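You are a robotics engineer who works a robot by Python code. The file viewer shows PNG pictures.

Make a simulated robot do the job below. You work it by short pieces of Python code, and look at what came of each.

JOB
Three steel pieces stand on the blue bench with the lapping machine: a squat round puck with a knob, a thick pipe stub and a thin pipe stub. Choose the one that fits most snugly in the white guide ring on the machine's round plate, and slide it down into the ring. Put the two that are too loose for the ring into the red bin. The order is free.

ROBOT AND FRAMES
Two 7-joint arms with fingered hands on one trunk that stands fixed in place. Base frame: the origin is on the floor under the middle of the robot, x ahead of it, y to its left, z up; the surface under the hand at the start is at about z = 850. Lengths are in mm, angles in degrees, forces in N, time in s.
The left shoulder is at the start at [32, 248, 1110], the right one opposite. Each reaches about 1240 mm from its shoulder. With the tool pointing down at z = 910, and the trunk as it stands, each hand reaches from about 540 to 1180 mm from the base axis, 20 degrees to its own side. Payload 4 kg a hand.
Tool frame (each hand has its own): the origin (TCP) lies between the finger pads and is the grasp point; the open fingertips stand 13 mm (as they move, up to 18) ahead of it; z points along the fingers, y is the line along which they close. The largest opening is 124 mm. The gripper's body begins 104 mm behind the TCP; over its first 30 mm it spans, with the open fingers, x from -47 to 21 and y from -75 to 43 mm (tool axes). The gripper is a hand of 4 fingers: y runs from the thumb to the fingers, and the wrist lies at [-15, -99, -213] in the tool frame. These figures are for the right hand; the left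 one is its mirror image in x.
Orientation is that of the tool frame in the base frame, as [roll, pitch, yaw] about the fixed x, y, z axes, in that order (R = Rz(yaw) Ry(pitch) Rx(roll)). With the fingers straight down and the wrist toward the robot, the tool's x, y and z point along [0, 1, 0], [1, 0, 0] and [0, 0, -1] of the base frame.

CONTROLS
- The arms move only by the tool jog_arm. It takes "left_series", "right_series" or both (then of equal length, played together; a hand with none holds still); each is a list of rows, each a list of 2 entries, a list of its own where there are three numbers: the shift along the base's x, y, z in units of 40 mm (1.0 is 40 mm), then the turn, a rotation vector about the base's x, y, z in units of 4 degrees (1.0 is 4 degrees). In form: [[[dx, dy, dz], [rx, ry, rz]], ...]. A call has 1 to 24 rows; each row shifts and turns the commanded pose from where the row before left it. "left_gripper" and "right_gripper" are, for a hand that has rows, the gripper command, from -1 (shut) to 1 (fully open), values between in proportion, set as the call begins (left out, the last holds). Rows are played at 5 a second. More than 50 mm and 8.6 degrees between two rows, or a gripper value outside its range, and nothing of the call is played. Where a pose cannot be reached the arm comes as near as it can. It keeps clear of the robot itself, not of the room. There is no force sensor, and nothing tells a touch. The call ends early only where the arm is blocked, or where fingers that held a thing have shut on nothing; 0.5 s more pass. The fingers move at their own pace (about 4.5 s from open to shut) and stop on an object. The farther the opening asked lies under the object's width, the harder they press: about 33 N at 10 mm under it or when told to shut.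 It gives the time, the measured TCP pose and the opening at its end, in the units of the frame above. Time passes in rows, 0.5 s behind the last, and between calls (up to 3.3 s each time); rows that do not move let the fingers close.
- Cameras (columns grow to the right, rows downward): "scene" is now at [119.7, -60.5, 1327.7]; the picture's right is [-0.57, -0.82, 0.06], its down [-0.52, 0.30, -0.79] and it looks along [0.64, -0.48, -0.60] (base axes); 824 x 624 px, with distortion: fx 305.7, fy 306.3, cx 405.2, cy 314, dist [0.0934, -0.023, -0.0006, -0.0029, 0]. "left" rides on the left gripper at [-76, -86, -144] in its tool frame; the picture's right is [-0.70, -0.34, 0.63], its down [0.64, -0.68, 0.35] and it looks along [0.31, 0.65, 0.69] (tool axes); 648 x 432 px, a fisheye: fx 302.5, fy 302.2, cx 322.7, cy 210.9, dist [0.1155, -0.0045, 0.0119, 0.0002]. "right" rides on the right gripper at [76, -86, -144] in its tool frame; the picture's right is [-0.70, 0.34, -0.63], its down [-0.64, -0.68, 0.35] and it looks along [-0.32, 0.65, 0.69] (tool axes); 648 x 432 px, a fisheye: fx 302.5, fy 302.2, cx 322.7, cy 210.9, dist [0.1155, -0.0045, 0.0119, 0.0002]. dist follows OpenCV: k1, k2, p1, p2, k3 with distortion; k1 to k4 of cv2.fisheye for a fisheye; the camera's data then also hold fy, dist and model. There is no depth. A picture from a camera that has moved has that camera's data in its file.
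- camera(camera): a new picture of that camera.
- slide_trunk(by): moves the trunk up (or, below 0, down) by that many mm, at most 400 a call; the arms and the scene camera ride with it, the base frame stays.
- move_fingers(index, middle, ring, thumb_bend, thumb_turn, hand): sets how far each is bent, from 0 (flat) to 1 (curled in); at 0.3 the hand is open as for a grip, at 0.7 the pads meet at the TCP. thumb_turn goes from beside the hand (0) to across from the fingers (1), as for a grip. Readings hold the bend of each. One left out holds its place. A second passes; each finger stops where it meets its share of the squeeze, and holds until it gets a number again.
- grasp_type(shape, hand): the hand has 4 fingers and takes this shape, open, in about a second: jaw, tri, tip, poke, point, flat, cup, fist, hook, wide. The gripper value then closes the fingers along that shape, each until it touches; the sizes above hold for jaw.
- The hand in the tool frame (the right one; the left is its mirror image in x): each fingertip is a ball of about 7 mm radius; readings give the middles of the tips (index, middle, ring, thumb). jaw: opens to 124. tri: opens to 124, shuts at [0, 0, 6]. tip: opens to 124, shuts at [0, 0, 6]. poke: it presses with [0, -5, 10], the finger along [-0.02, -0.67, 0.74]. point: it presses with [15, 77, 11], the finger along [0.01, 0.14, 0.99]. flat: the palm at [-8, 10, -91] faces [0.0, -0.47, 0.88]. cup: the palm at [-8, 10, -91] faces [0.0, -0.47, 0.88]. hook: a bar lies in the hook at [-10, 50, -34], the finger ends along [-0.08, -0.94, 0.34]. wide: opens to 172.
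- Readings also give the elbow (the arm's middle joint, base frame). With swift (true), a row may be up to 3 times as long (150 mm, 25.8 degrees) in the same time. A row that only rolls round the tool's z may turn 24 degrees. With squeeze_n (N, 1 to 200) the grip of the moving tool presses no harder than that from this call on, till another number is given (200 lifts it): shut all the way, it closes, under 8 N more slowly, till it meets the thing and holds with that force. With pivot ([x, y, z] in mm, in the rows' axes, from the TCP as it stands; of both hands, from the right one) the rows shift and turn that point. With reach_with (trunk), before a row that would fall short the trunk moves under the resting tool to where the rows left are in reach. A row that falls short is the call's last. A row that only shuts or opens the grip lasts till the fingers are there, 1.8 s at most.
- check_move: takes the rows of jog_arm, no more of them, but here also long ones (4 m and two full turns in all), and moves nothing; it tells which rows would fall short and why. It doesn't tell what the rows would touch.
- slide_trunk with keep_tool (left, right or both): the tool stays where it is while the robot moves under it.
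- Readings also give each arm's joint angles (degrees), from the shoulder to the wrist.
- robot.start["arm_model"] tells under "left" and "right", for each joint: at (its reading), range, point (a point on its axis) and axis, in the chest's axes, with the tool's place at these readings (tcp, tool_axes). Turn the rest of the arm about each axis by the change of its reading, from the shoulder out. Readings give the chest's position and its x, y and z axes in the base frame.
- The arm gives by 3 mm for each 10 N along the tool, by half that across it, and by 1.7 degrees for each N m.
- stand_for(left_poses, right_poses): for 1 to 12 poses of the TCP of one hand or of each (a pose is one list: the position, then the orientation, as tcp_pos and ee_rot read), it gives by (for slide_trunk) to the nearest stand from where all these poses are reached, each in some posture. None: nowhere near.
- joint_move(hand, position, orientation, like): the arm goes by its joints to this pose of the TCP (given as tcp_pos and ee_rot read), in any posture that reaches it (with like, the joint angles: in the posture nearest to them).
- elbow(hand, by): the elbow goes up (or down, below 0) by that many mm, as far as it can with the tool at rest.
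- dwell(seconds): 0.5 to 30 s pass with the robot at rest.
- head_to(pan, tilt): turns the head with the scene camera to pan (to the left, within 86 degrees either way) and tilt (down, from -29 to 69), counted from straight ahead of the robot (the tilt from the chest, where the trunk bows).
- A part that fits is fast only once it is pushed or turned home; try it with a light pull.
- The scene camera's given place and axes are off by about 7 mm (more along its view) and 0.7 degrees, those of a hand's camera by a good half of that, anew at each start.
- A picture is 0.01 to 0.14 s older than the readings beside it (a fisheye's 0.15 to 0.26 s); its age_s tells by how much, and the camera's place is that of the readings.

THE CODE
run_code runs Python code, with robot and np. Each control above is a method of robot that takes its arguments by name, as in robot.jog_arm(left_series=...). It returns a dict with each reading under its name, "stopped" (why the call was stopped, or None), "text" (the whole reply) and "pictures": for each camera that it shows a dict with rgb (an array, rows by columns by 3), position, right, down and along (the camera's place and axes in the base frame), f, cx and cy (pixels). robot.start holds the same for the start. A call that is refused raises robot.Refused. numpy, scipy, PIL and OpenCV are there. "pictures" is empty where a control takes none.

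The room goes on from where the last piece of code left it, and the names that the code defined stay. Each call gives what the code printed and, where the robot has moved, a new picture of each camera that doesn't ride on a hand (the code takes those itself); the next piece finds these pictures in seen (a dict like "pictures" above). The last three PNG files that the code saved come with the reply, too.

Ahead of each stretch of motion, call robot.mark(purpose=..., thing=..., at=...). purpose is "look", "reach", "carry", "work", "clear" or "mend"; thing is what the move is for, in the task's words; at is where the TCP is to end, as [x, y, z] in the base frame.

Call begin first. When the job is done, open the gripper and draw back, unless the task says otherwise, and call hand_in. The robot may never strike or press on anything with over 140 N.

Request:
begin()

```text
The code runs in /workdir/runs/start0.
time_s: 0.0
left_tcp_pos: [762.9, -94.7, 1278.6]
left_ee_rot: [-180.0, 0.0, 90.0]
left_grip_width: 123.4
left_shape: jaw
left_bend: [0.3, 0.3, 0.3, 0.3, 0.98]
left_fingertips: [[-8.0, 69.8, 4.3], [8.5, 68.9, 5.5], [26.0, 69.6, -0.4], [-0.5, -68.6, 0.9]]
left_joint angles: [104.3, 8.2, -54.8, 82.1, 54.8, -112.1, 57.7]
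left_elbow: [543.2, 291.7, 1204.2]
right_tcp_pos: [489.2, -542.9, 1250.2]
right_ee_rot: [-179.9, 0.0, 90.1]
right_grip_width: 123.8
right_shape: jaw
right_bend: [0.3, 0.3, 0.3, 0.3, 0.98]
right_fingertips: [[8.1, 68.7, 5.8], [-8.7, 68.7, 5.0], [-25.3, 69.8, -0.7], [0.5, -69.5, 0.9]]
right_joint angles: [22.2, 98.6, 24.3, 116.7, 98.5, -89.2, 29.8]
right_elbow: [36.8, -760.8, 1207.5]
trunk travel left (down, up): [-271.0, 207.0]
chest position: [-3.4, -4.6, 1111.3]
chest axes: [[0.9942, 0.0, -0.1078], [0.0004, 1.0, 0.0042], [0.1078, -0.0042, 0.9942]]
head pan, tilt: [-34.7, 32.0]
at 0 s; pictures: scene
```

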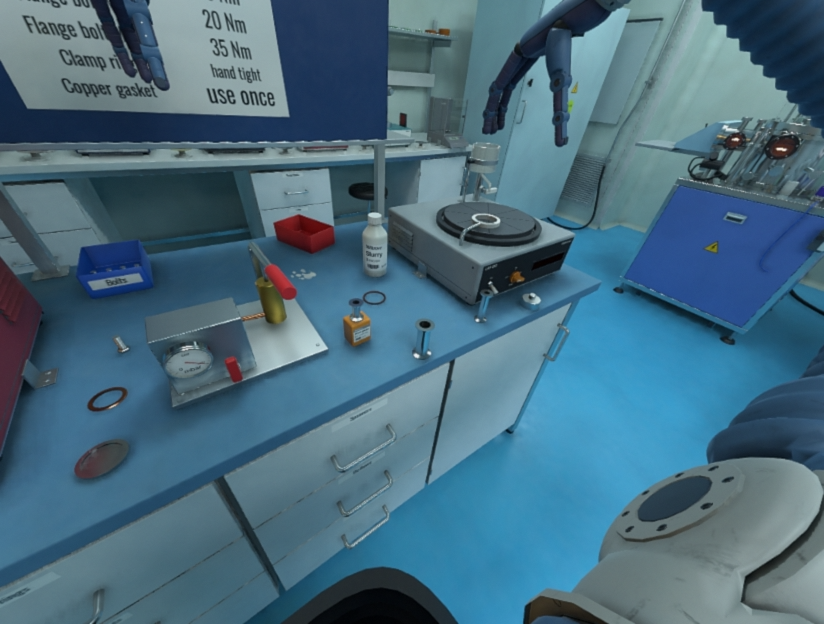

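```python
import cv2, json
from PIL import Image
print({k:(v if k not in('pictures','text') else None) for k,v in robot.start.items()})
p=robot.start['pictures']['scene']
print({k:v for k,v in p.items() if k!='rgb'})
def crop(p,x0,y0,x1,y1,s,name):
    im=p['rgb'] if isinstance(p,dict) else p
    c=cv2.resize(im[y0:y1,x0:x1],None,fx=s,fy=s,interpolation=cv2.INTER_CUBIC)
    Image.fromarray(c).save(name)
crop(p,380,180,600,380,5,'a.png')
r=robot.camera(camera='right'); pr=r['pictures']['right']
l=robot.camera(camera='left'); pl=l['pictures']['left']
print({k:v for k,v in pr.items() if k!='rgb'})
crop(pr,0,0,648,432,2,'b.png');crop(pl,0,0,648,432,2,'c.png')
```

```text
{'stopped': None, 'text': None, 'time_s': 0.0, 'left_tcp_pos': [762.9, -94.7, 1278.6], 'left_ee_rot': [-180.0, 0.0, 90.0], 'left_grip_width': 123.4, 'left_shape': 'jaw', 'left_bend': [0.3, 0.3, 0.3, 0.3, 0.98], 'left_fingertips': [[-8.0, 69.8, 4.3], [8.5, 68.9, 5.5], [26.0, 69.6, -0.4], [-0.5, -68.6, 0.9]], 'left_joint angles': [104.3, 8.2, -54.8, 82.1, 54.8, -112.1, 57.7], 'left_elbow': [543.2, 291.7, 1204.2], 'right_tcp_pos': [489.2, -542.9, 1250.2], 'right_ee_rot': [-179.9, 0.0, 90.1], 'right_grip_width': 123.8, 'right_shape': 'jaw', 'right_bend': [0.3, 0.3, 0.3, 0.3, 0.98], 'right_fingertips': [[8.1, 68.7, 5.8], [-8.7, 68.7, 5.0], [-25.3, 69.8, -0.7], [0.5, -69.5, 0.9]], 'right_joint angles': [22.2, 98.6, 24.3, 116.7, 98.5, -89.2, 29.8], 'right_elbow': [36.8, -760.8, 1207.5], 'trunk travel left (down, up)': [-271.0, 207.0], 'chest position': [-3.4, -4.6, 1111.3], 'chest axes': [[0.9942, 0.0, -0.1078], [0.0004, 1.0, 0.0042], [0.1078, -0.0042, 0.9942]], 'head pan, tilt': [-34.7, 32.0], 'pictures': None, 'arm_model': {'left': {'at': [104.27, 8.2, -54.83, 82.07, 54.78, -112.08, 57.71], 'range': [[-66.0, 170.0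], [-23.0, 147.0], [-147.0, 147.0], [2.0, 144.0], [-164.0, 164.0], [-115.0, 115.0], [-172.0, 172.0]], 'point': [[35.1, 167.4, 1.0], [35.2, 252.7, 0.6], [184.7, 275.0, 39.2], [532.3, 297.7, 150.8], [582.6, 187.3, 251.9], [615.5, -67.0, 453.8], [653.3, -67.3, 413.8]], 'axis': [[-0.0004, -1.0, 0.0041], [-0.2506, 0.0041, 0.9681], [-0.9583, -0.1433, -0.2474], [0.2841, -0.5735, -0.7684], [-0.1007, 0.7791, -0.6187], [-0.6151, -0.5376, -0.5768], [-0.6868, 0.006, 0.7268]], 'slides': [False, False, False, False, False, False, False], 'tcp': [737.7, -83.6, 253.0], 'tool_axes': [[0.0011, 1.0, -0.0071], [0.9938, -0.0003, 0.1111], [0.1111, -0.0072, -0.9938]]}, 'right': {'at': [22.19, 98.62, 24.26, 116.69, 98.45, -89.22, 29.82], 'range': [[-66.0, 170.0], [-23.0, 147.0], [-147.0, 147.0], [2.0, 144.0], [-164.0, 164.0], [-115.0, 115.0], [-172.0, 172.0]], 'point': [[35.0, -158.1, 2.3], [35.0, -243.4, 2.7], [26.0, -397.6, 24.9], [30.1, -754.9, 103.3], [137.9, -709.1, 209.2], [346.9, -545.5, 399.2], [384.6, -545.9, 359.2]], 'axis': [[-0.0004, -1.0, 0.0041], [-0.9243, -0.0012, -0.3816], [-0.0577, -0.9881, 0.1427], [-0.7237, 0.1398, 0.6758], [0.6403, 0.5012, 0.5821], [0.3609, -0.8652, 0.348], [0.6868, -0.0059, -0.7269]], 'slides': [False, False, False, False, False, False, False], 'tcp': [469.0, -532.1, 198.2], 'tool_axes': [[0.0007, 1.0, -0.0075], [0.9938, 0.0001, 0.111], [0.111, -0.0075, -0.9938]]}}}
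{'position': array([ 119.7,  -60.5, 1327.7]), 'right': array([-0.566 , -0.8224,  0.0579]), 'down': array([-0.5245,  0.305 , -0.7949]), 'along': array([ 0.636 , -0.4803, -0.604 ]), 'f': 305.7, 'cx': 405.2, 'cy': 314.0, 'fy': 306.3, 'dist': array([ 0.0934, -0.023 , -0.0006, -0.0029,  0.    ]), 'model': 'radial', 'age_s': 0.1}
{'position': array([ 403.4, -466.8, 1395. ]), 'right': array([ 0.3383, -0.6962,  0.6331]), 'down': array([-0.6824, -0.6448, -0.3444]), 'along': array([ 0.6479, -0.3155, -0.6932]), 'f': 302.5, 'cx': 322.7, 'cy': 210.9, 'fy': 302.2, 'dist': array([ 0.1155, -0.0045,  0.0119,  0.0002]), 'model': 'fisheye', 'age_s': 0.169}
at 0 s; pictures: a.png, b.png, c.png
```

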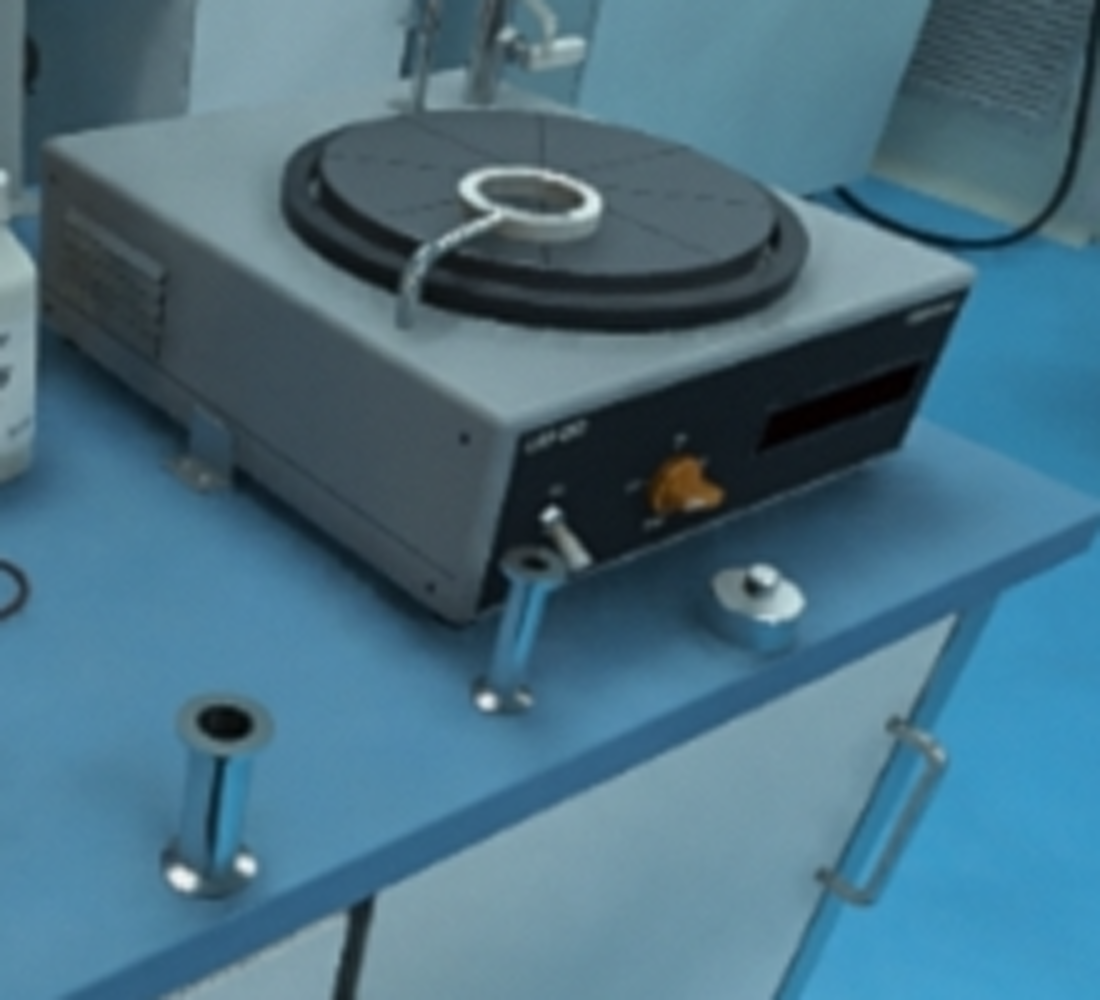

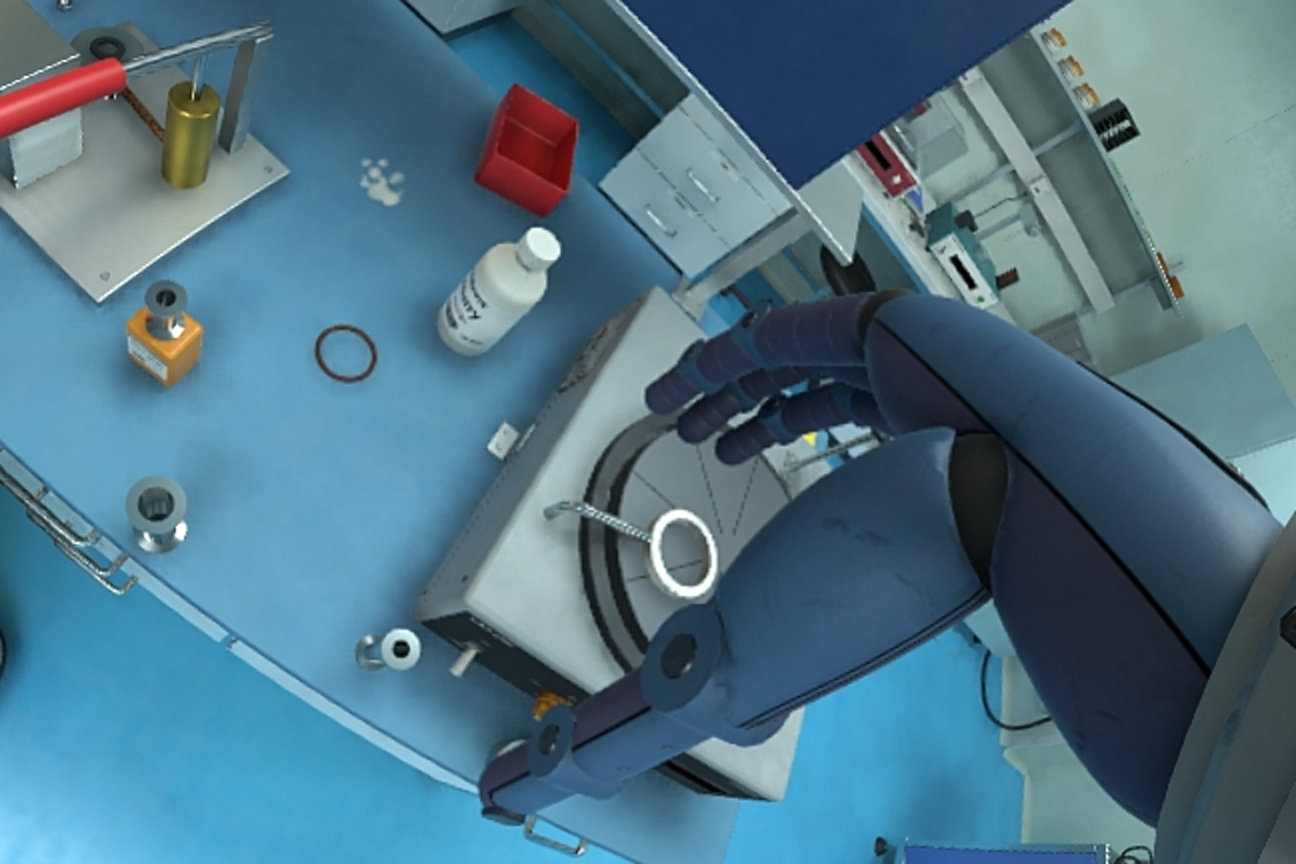

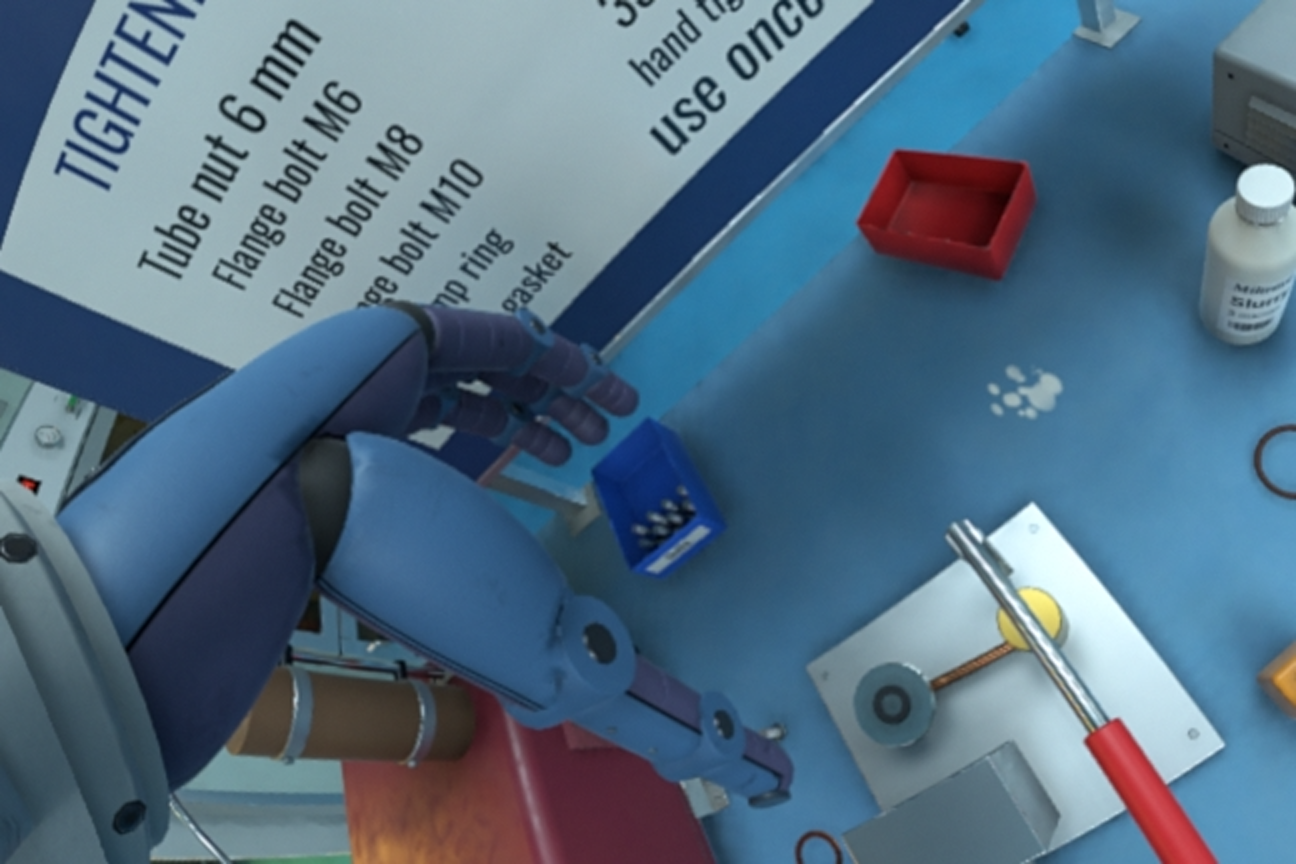

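```python
from scipy.spatial.transform import Rotation as Rot
from scipy.optimize import least_squares
def Kof(p): return np.array([[p['f'],0,p['cx']],[0,p.get('fy',p['f']),p['cy']],[0,0,1.]])
def Rof(p):
    M=np.array([p['right'],p['down'],p['along']],float)
    u,s,vt=np.linalg.svd(M); return u@vt
def ray(p,u,v):
    pt=np.array([[[u,v]]],float)
    if p['model']=='fisheye':
        x,y=(u-p['cx'])/p['f'],(v-p['cy'])/p['fy']
        td=np.hypot(x,y); k=p['dist']; t=td
        for _ in range(30):
            f=t*(1+k[0]*t**2+k[1]*t**4+k[2]*t**6+k[3]*t**8)-td
            df=1+3*k[0]*t**2+5*k[1]*t**4+7*k[2]*t**6+9*k[3]*t**8
            t-=f/df
        d=np.array([np.sin(t)*x/td,np.sin(t)*y/td,np.cos(t)])
    else:
        n=cv2.undistortPointsIter(pt,Kof(p),np.array(p['dist'],float),None,None,(3,100,1e-9))[0,0]
        d=np.array([n[0],n[1],1.])
    d=Rof(p).T@d
    return d/np.linalg.norm(d)
def proj(p,P):
    P=np.atleast_2d(np.array(P,float)); c=(P-p['position'])@Rof(p).T
    if p['model']=='fisheye':
        r=np.hypot(c[:,0],c[:,1]); t=np.arctan2(r,c[:,2]); k=p['dist']
        td=t*(1+k[0]*t**2+k[1]*t**4+k[2]*t**6+k[3]*t**8)
        return np.c_[p['f']*td*c[:,0]/r+p['cx'],p['fy']*td*c[:,1]/r+p['cy']]
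    return cv2.projectPoints(c,np.zeros(3),np.zeros(3),Kof(p),np.array(p['dist'],float))[0][:,0]
def onz(p,u,v,z):
    d=ray(p,u,v); return p['position']+d*(z-p['position'][2])/d[2]
def tri(obs):
    A=np.zeros((3,3));b=np.zeros(3)
    for p,u,v in obs:
        d=ray(p,u,v);M=np.eye(3)-np.outer(d,d);A+=M;b+=M@p['position']
    X=np.linalg.solve(A,b)
    return X.round(1),[round(float(np.linalg.norm(np.cross(X-p['position'],ray(p,u,v)))),1) for p,u,v in obs]
def gcrop(p,x0,y0,x1,y1,s,name=None,step=10,over=None):
    im=p['rgb'] if isinstance(p,dict) else p
    c=cv2.resize(im[y0:y1,x0:x1],None,fx=s,fy=s,interpolation=cv2.INTER_CUBIC).copy()
    for x in range((x0//step+1)*step,x1,step):
        X=int((x-x0+.5)*s); cv2.line(c,(X,0),(X,8),(255,255,0),1); cv2.putText(c,str(x),(X-12,20),0,.38,(255,255,0),1)
    for y in range((y0//step+1)*step,y1,step):
        Y=int((y-y0+.5)*s); cv2.line(c,(0,Y),(8,Y),(255,255,0),1); cv2.putText(c,str(y),(10,Y+4),0,.38,(255,255,0),1)
    if over is not None:
        for pts,col in over:
            for q in np.atleast_2d(pts):
                cv2.circle(c,(int(round((q[0]-x0+.5)*s)),int(round((q[1]-y0+.5)*s))),1,col,-1)
    if name: Image.fromarray(c).save(name)
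    return c
ps=p
S=lambda x,y:(380+(x+.5)/5-.5,180+(y+.5)/5-.5)
H=lambda x,y:((x+.5)/2-.5,(y+.5)/2-.5)
print('thick top',tri([(ps,*S(225,722)),(pr,*H(156,504))]))
print('thin top',tri([(ps,*S(534,565)),(pr,*H(400,649))]))
print('ring',tri([(ps,*S(530,194)),(pr,*H(684,554))]))
print('oring',tri([(ps,374,297),(pr,*H(346,353))]))
print('plate corner',tri([(ps,328,349),(pr,*H(99,299)),(pl,*H(1224,744))]))
print('bottle',tri([(ps,374,215),(pr,*H(542,245)),(pl,*H(1265,185))]))
print('splash',tri([(ps,307,276),(pr,*H(385,193)),(pl,*H(1043,392))]))
gcrop(ps,260,200,350,265,10,'a.png')
gcrop(pr,220,30,310,120,10,'b.png')
gcrop(pl,420,60,530,150,10,'c.png')
```

```text
thick top (array([ 477.7, -383.5,  941.4]), [1.7, 1.7])
thin top (array([ 495.4, -577.2,  944.3]), [0.1, 0.1])
ring (array([ 653.1, -707.5, 1045.1]), [0.5, 0.5])
oring (array([ 701.6, -396.1,  869.3]), [2.9, 2.9])
plate corner (array([ 583.9, -213.9,  866.9]), [2.9, 2.9, 3.4])
bottle (array([ 827.2, -464. , 1027.7]), [8.2, 5.7, 7.4])
splash (array([ 895.5, -288.6,  858.7]), [5.2, 5.9, 4.4])
at 0 s; pictures: a.png, b.png, c.png
```

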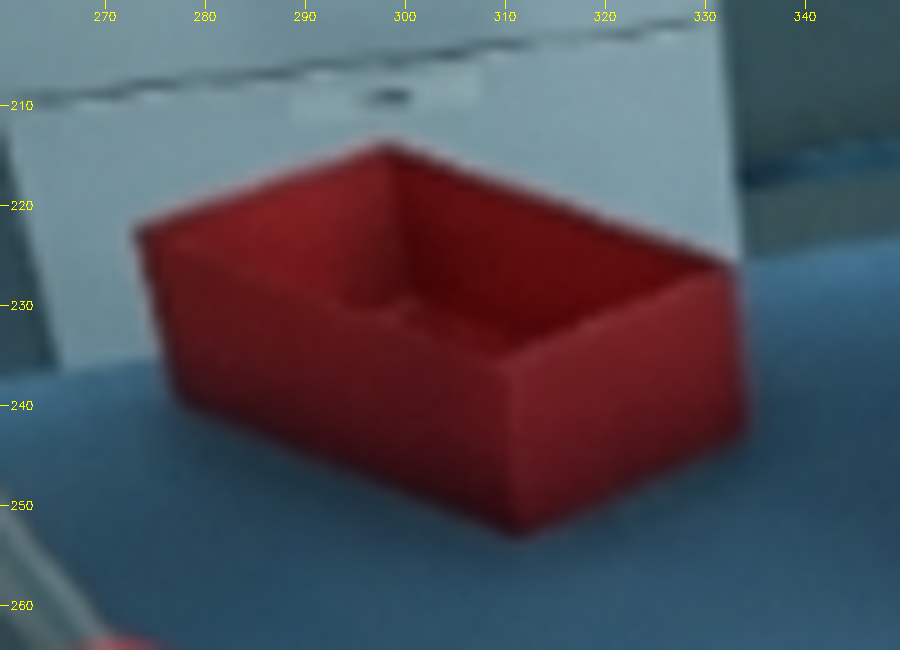

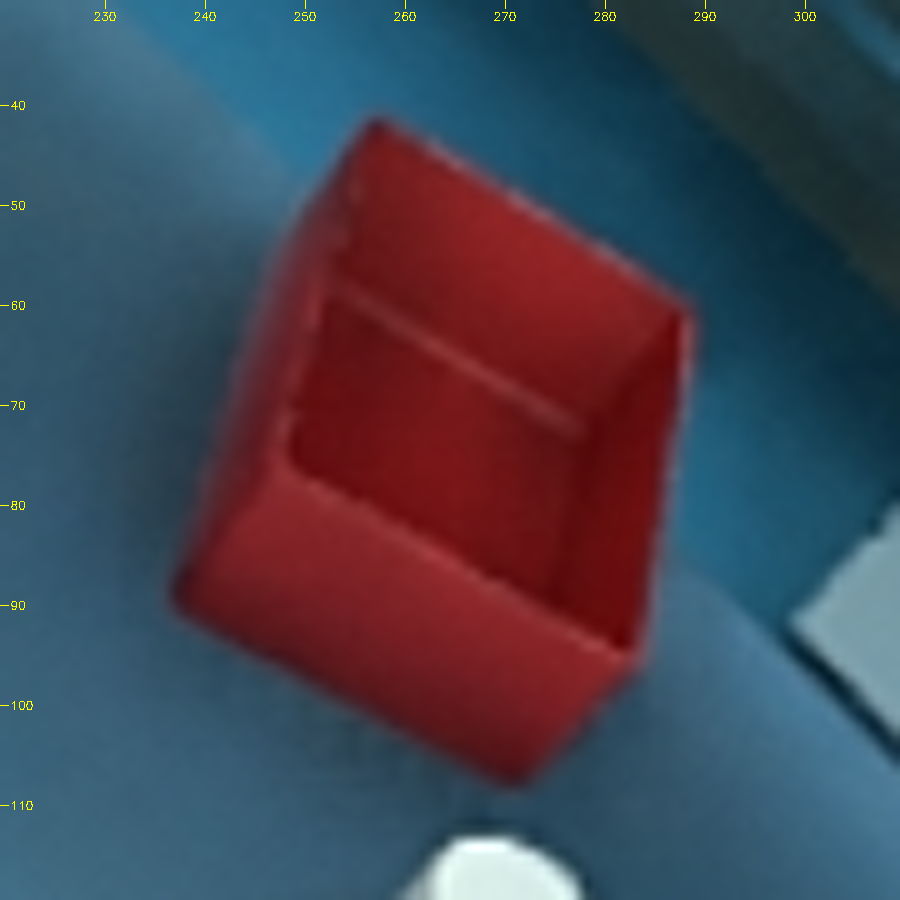

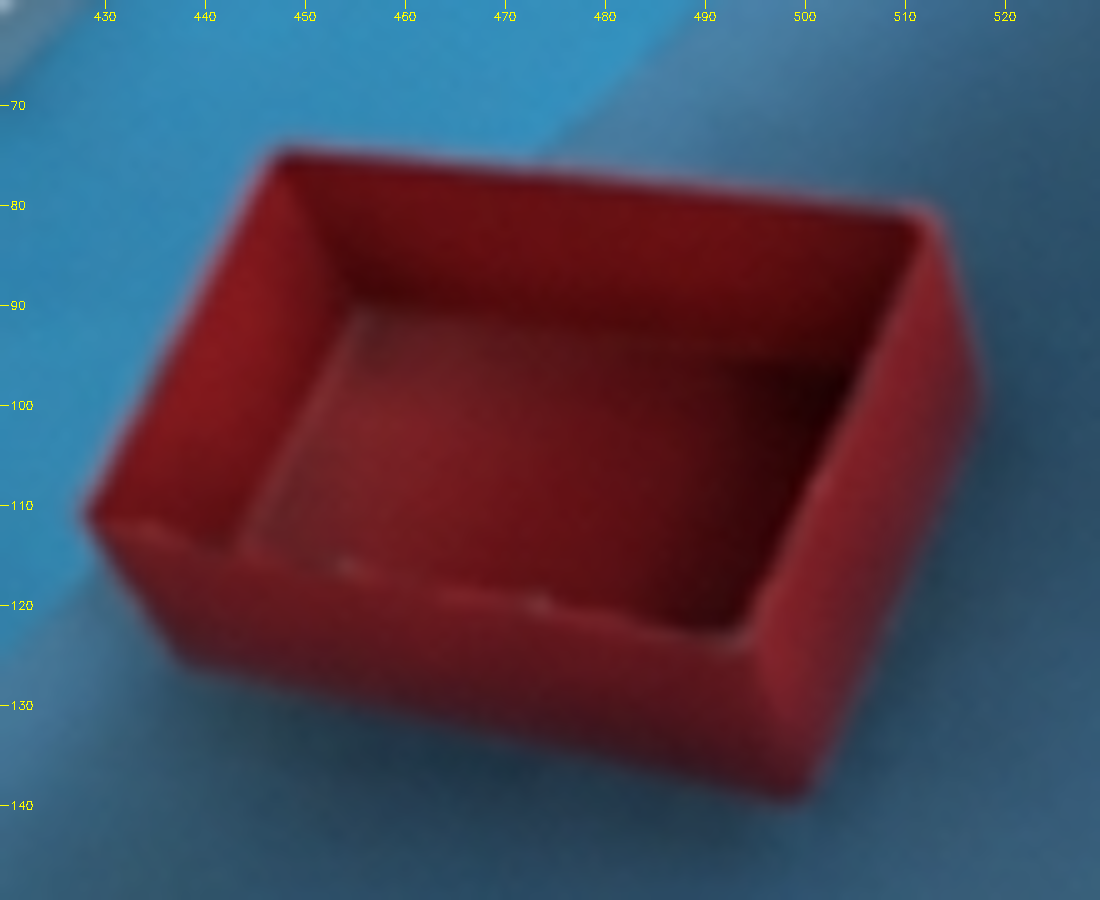

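```python
binobs={'b1':[(ps,273,222.3),(pr,257,41),(pl,427.7,111)],
'b2':[(ps,298,213.5),(pr,289,60),(pl,447,73.8)],
'b3':[(ps,333.3,225.8),(pr,283.5,95.7),(pl,513.3,80)],
'b4':[(ps,310.5,236),(pr,247.3,76.5),(pl,494.5,124.5)],
'b4b':[(ps,311.5,253.5),(pr,236.3,90),(pl,499.7,140.3)],
'b3b':[(ps,334.7,243),(pr,271.5,108.7),(pl,518.5,100)]}
for k,o in binobs.items(): print(k,tri(o))
gcrop(ps,400,275,560,370,7,'a.png')
gcrop(pr,40,120,240,350,5,'b.png')
a=gcrop(ps,460,205,510,235,18); b=gcrop(pr,315,248,365,305,18)
Image.fromarray(np.vstack([a,b])).save('c.png')
```

```text
b1 (array([1145.5, -280.4,  925.4]), [6.9, 6.8, 7.3])
b2 (array([1190.2, -375. ,  925.5]), [7.6, 6.3, 8.2])
b3 (array([1053.4, -439.9,  922.3]), [7.4, 5.3, 7.5])
b4 (array([1007.1, -345.2,  922.4]), [7.8, 6.0, 8.9])
b4b (array([1008.6, -342.6,  865.4]), [6.4, 5.9, 7.2])
b3b (array([1052. , -438.7,  863.4]), [7.2, 5.0, 8.6])
at 0 s; pictures: a.png, b.png, c.png
```

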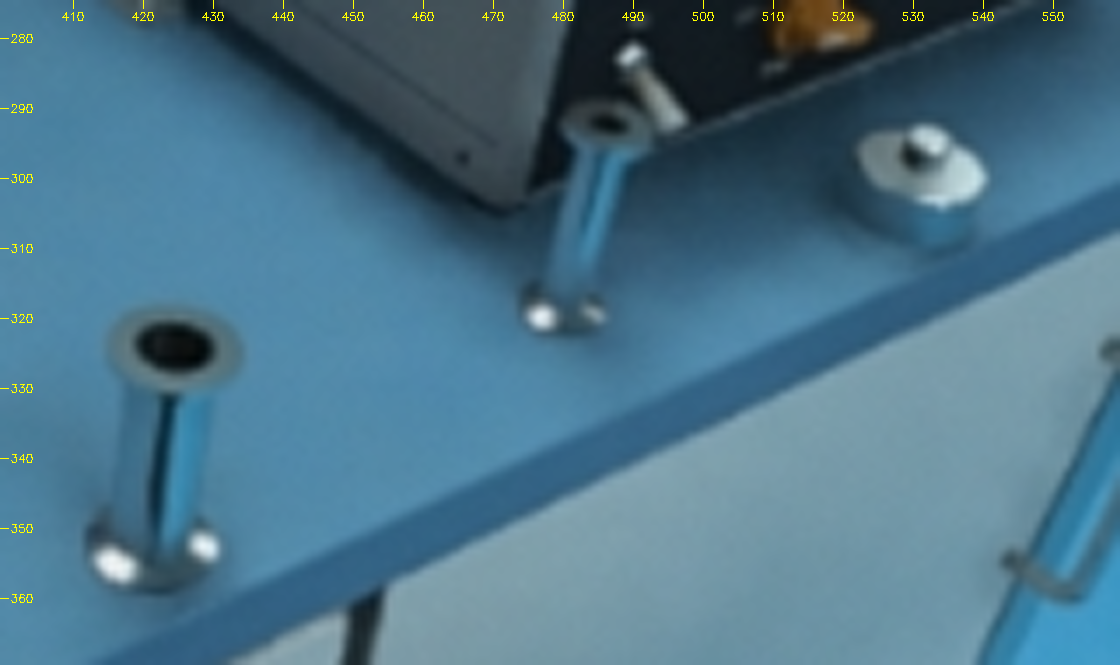

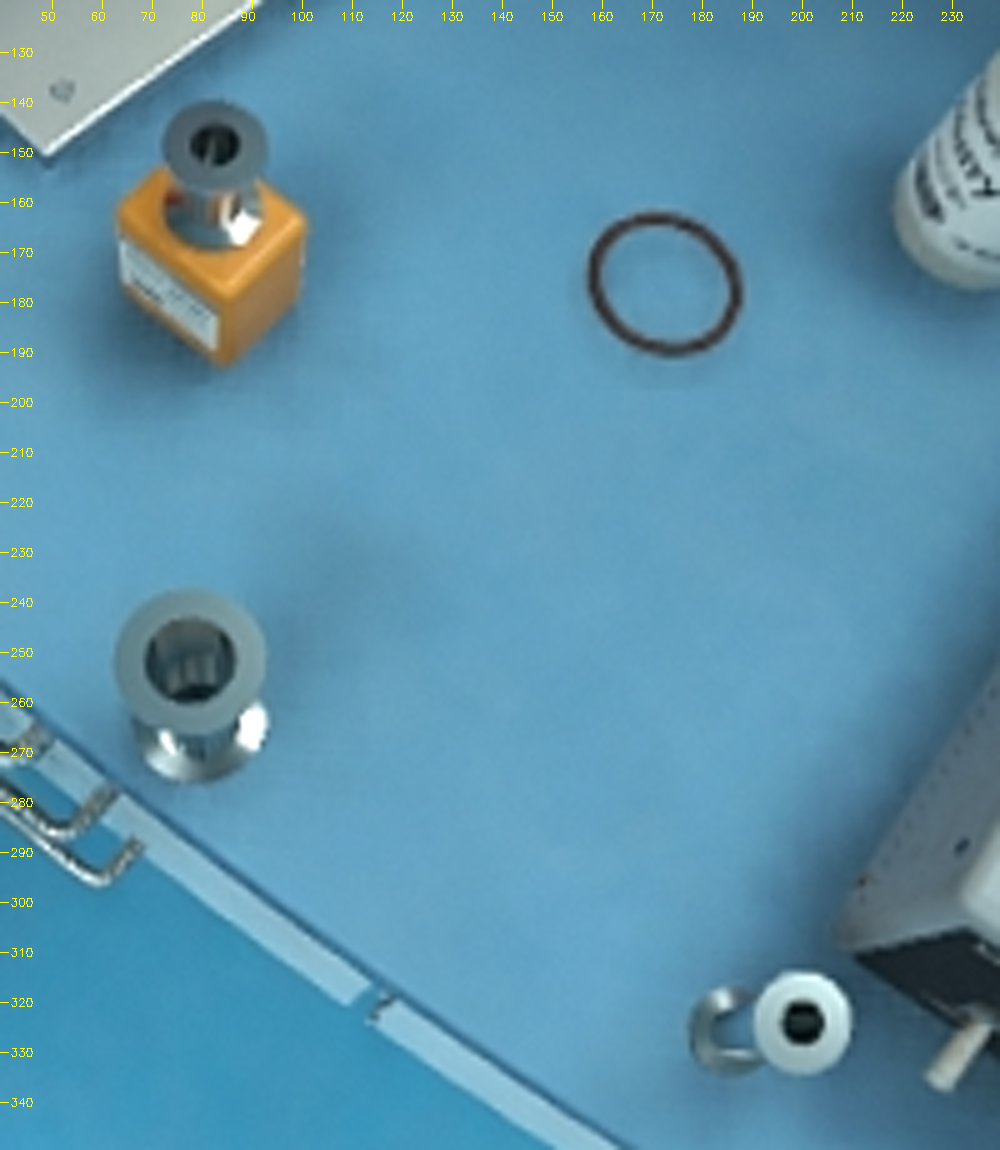

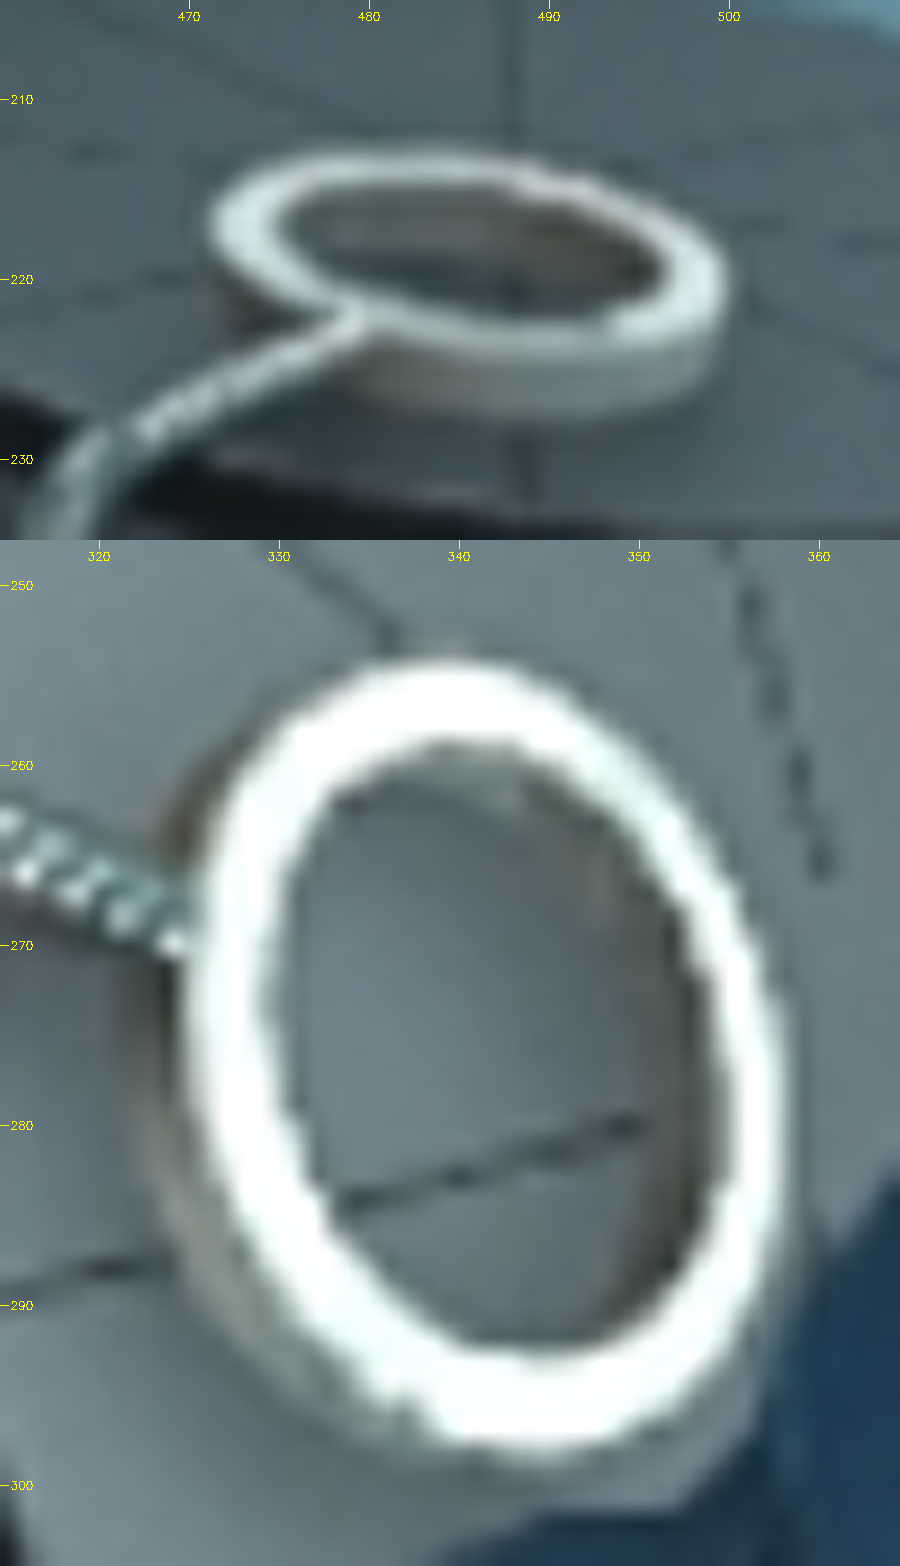

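```python
gcrop(ps,370,130,600,330,5,'a.png',step=20)
gcrop(pr,190,130,450,432,4,'b.png',step=20)
gcrop(ps,130,120,400,410,4,'c.png',step=20)
```

```text
at 0 s; pictures: a.png, b.png, c.png
```

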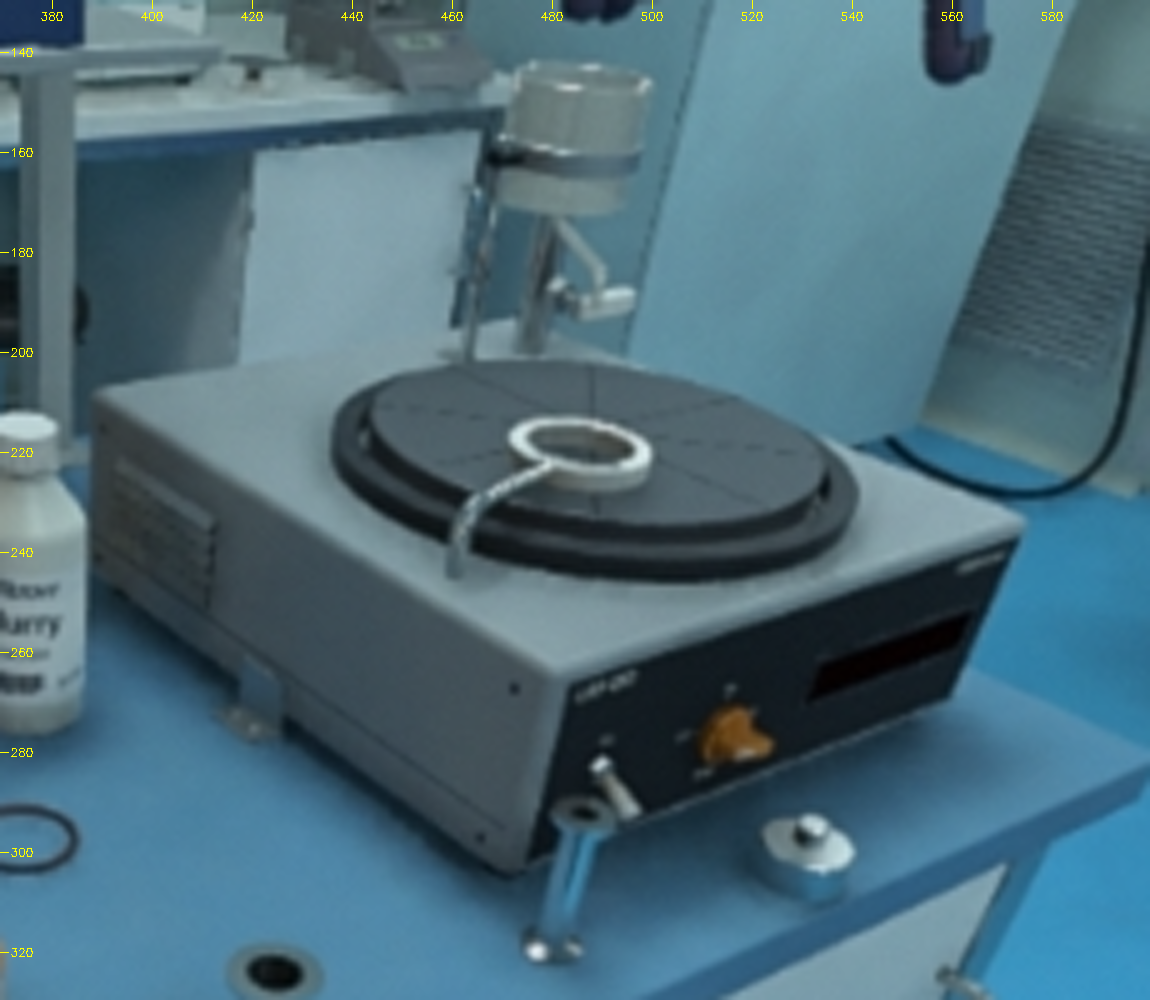

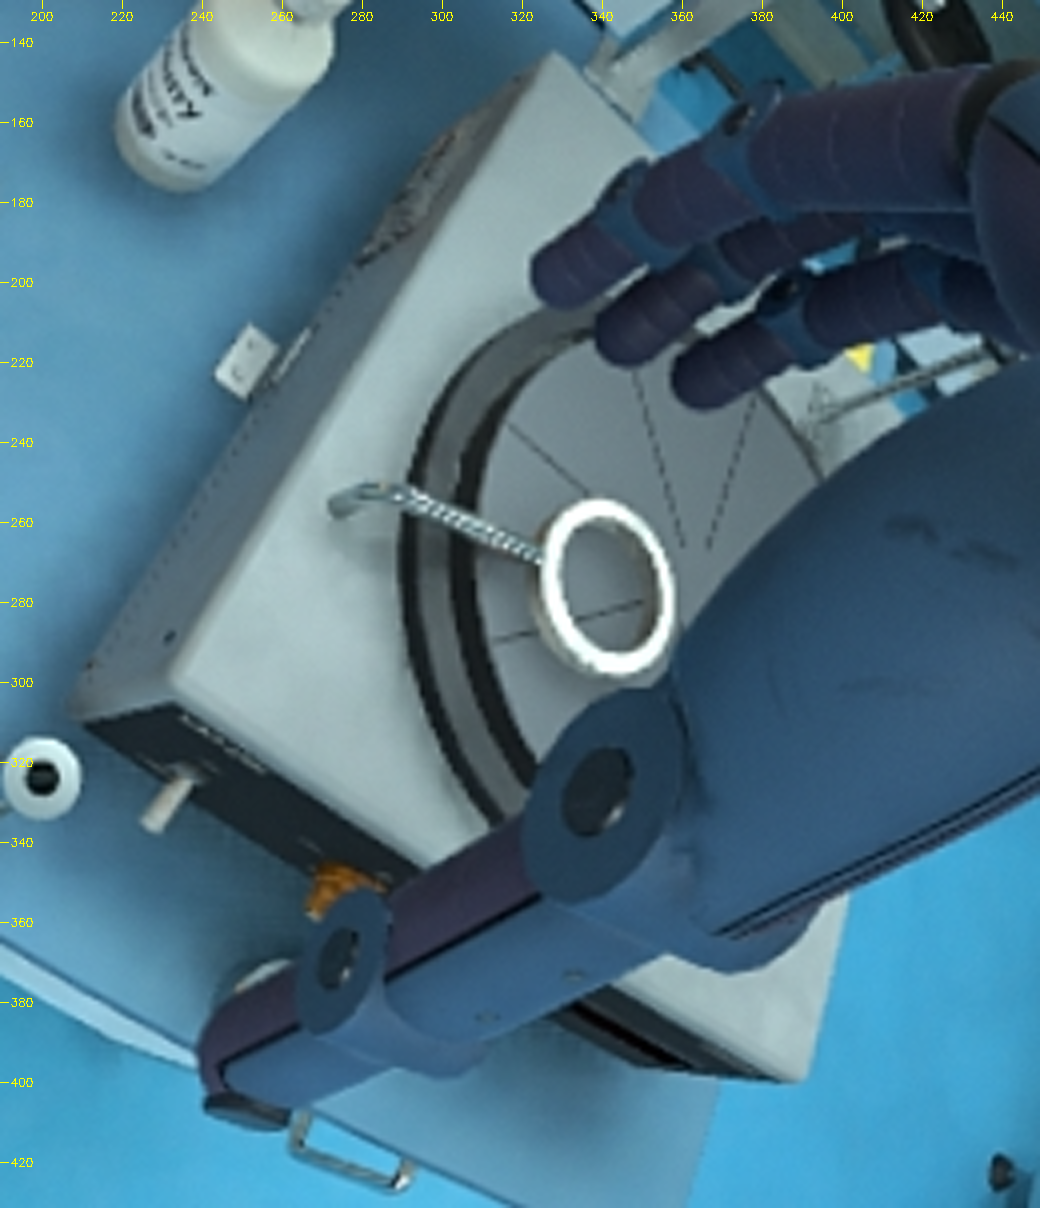

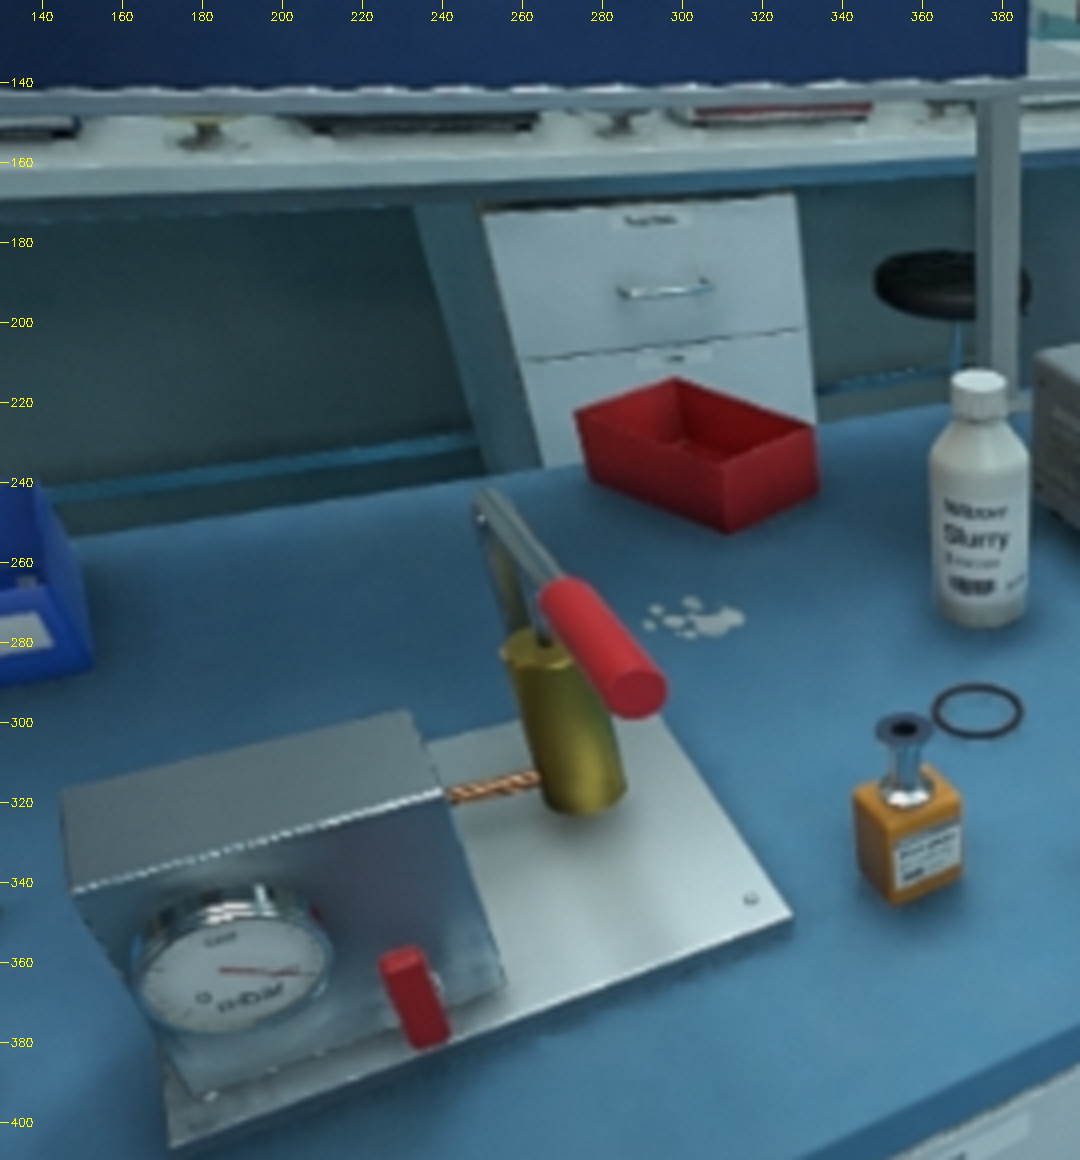

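```python
gcrop(pr,0,0,300,200,4,'a.png',step=20)
gcrop(pl,380,0,648,432,3,'b.png',step=20)
a=gcrop(ps,470,0,640,160,5,step=20); b=gcrop(ps,80,0,250,100,5,step=20)
Image.fromarray(np.vstack([a,b])).save('c.png')
```

```text
at 0 s; pictures: a.png, b.png, c.png
```

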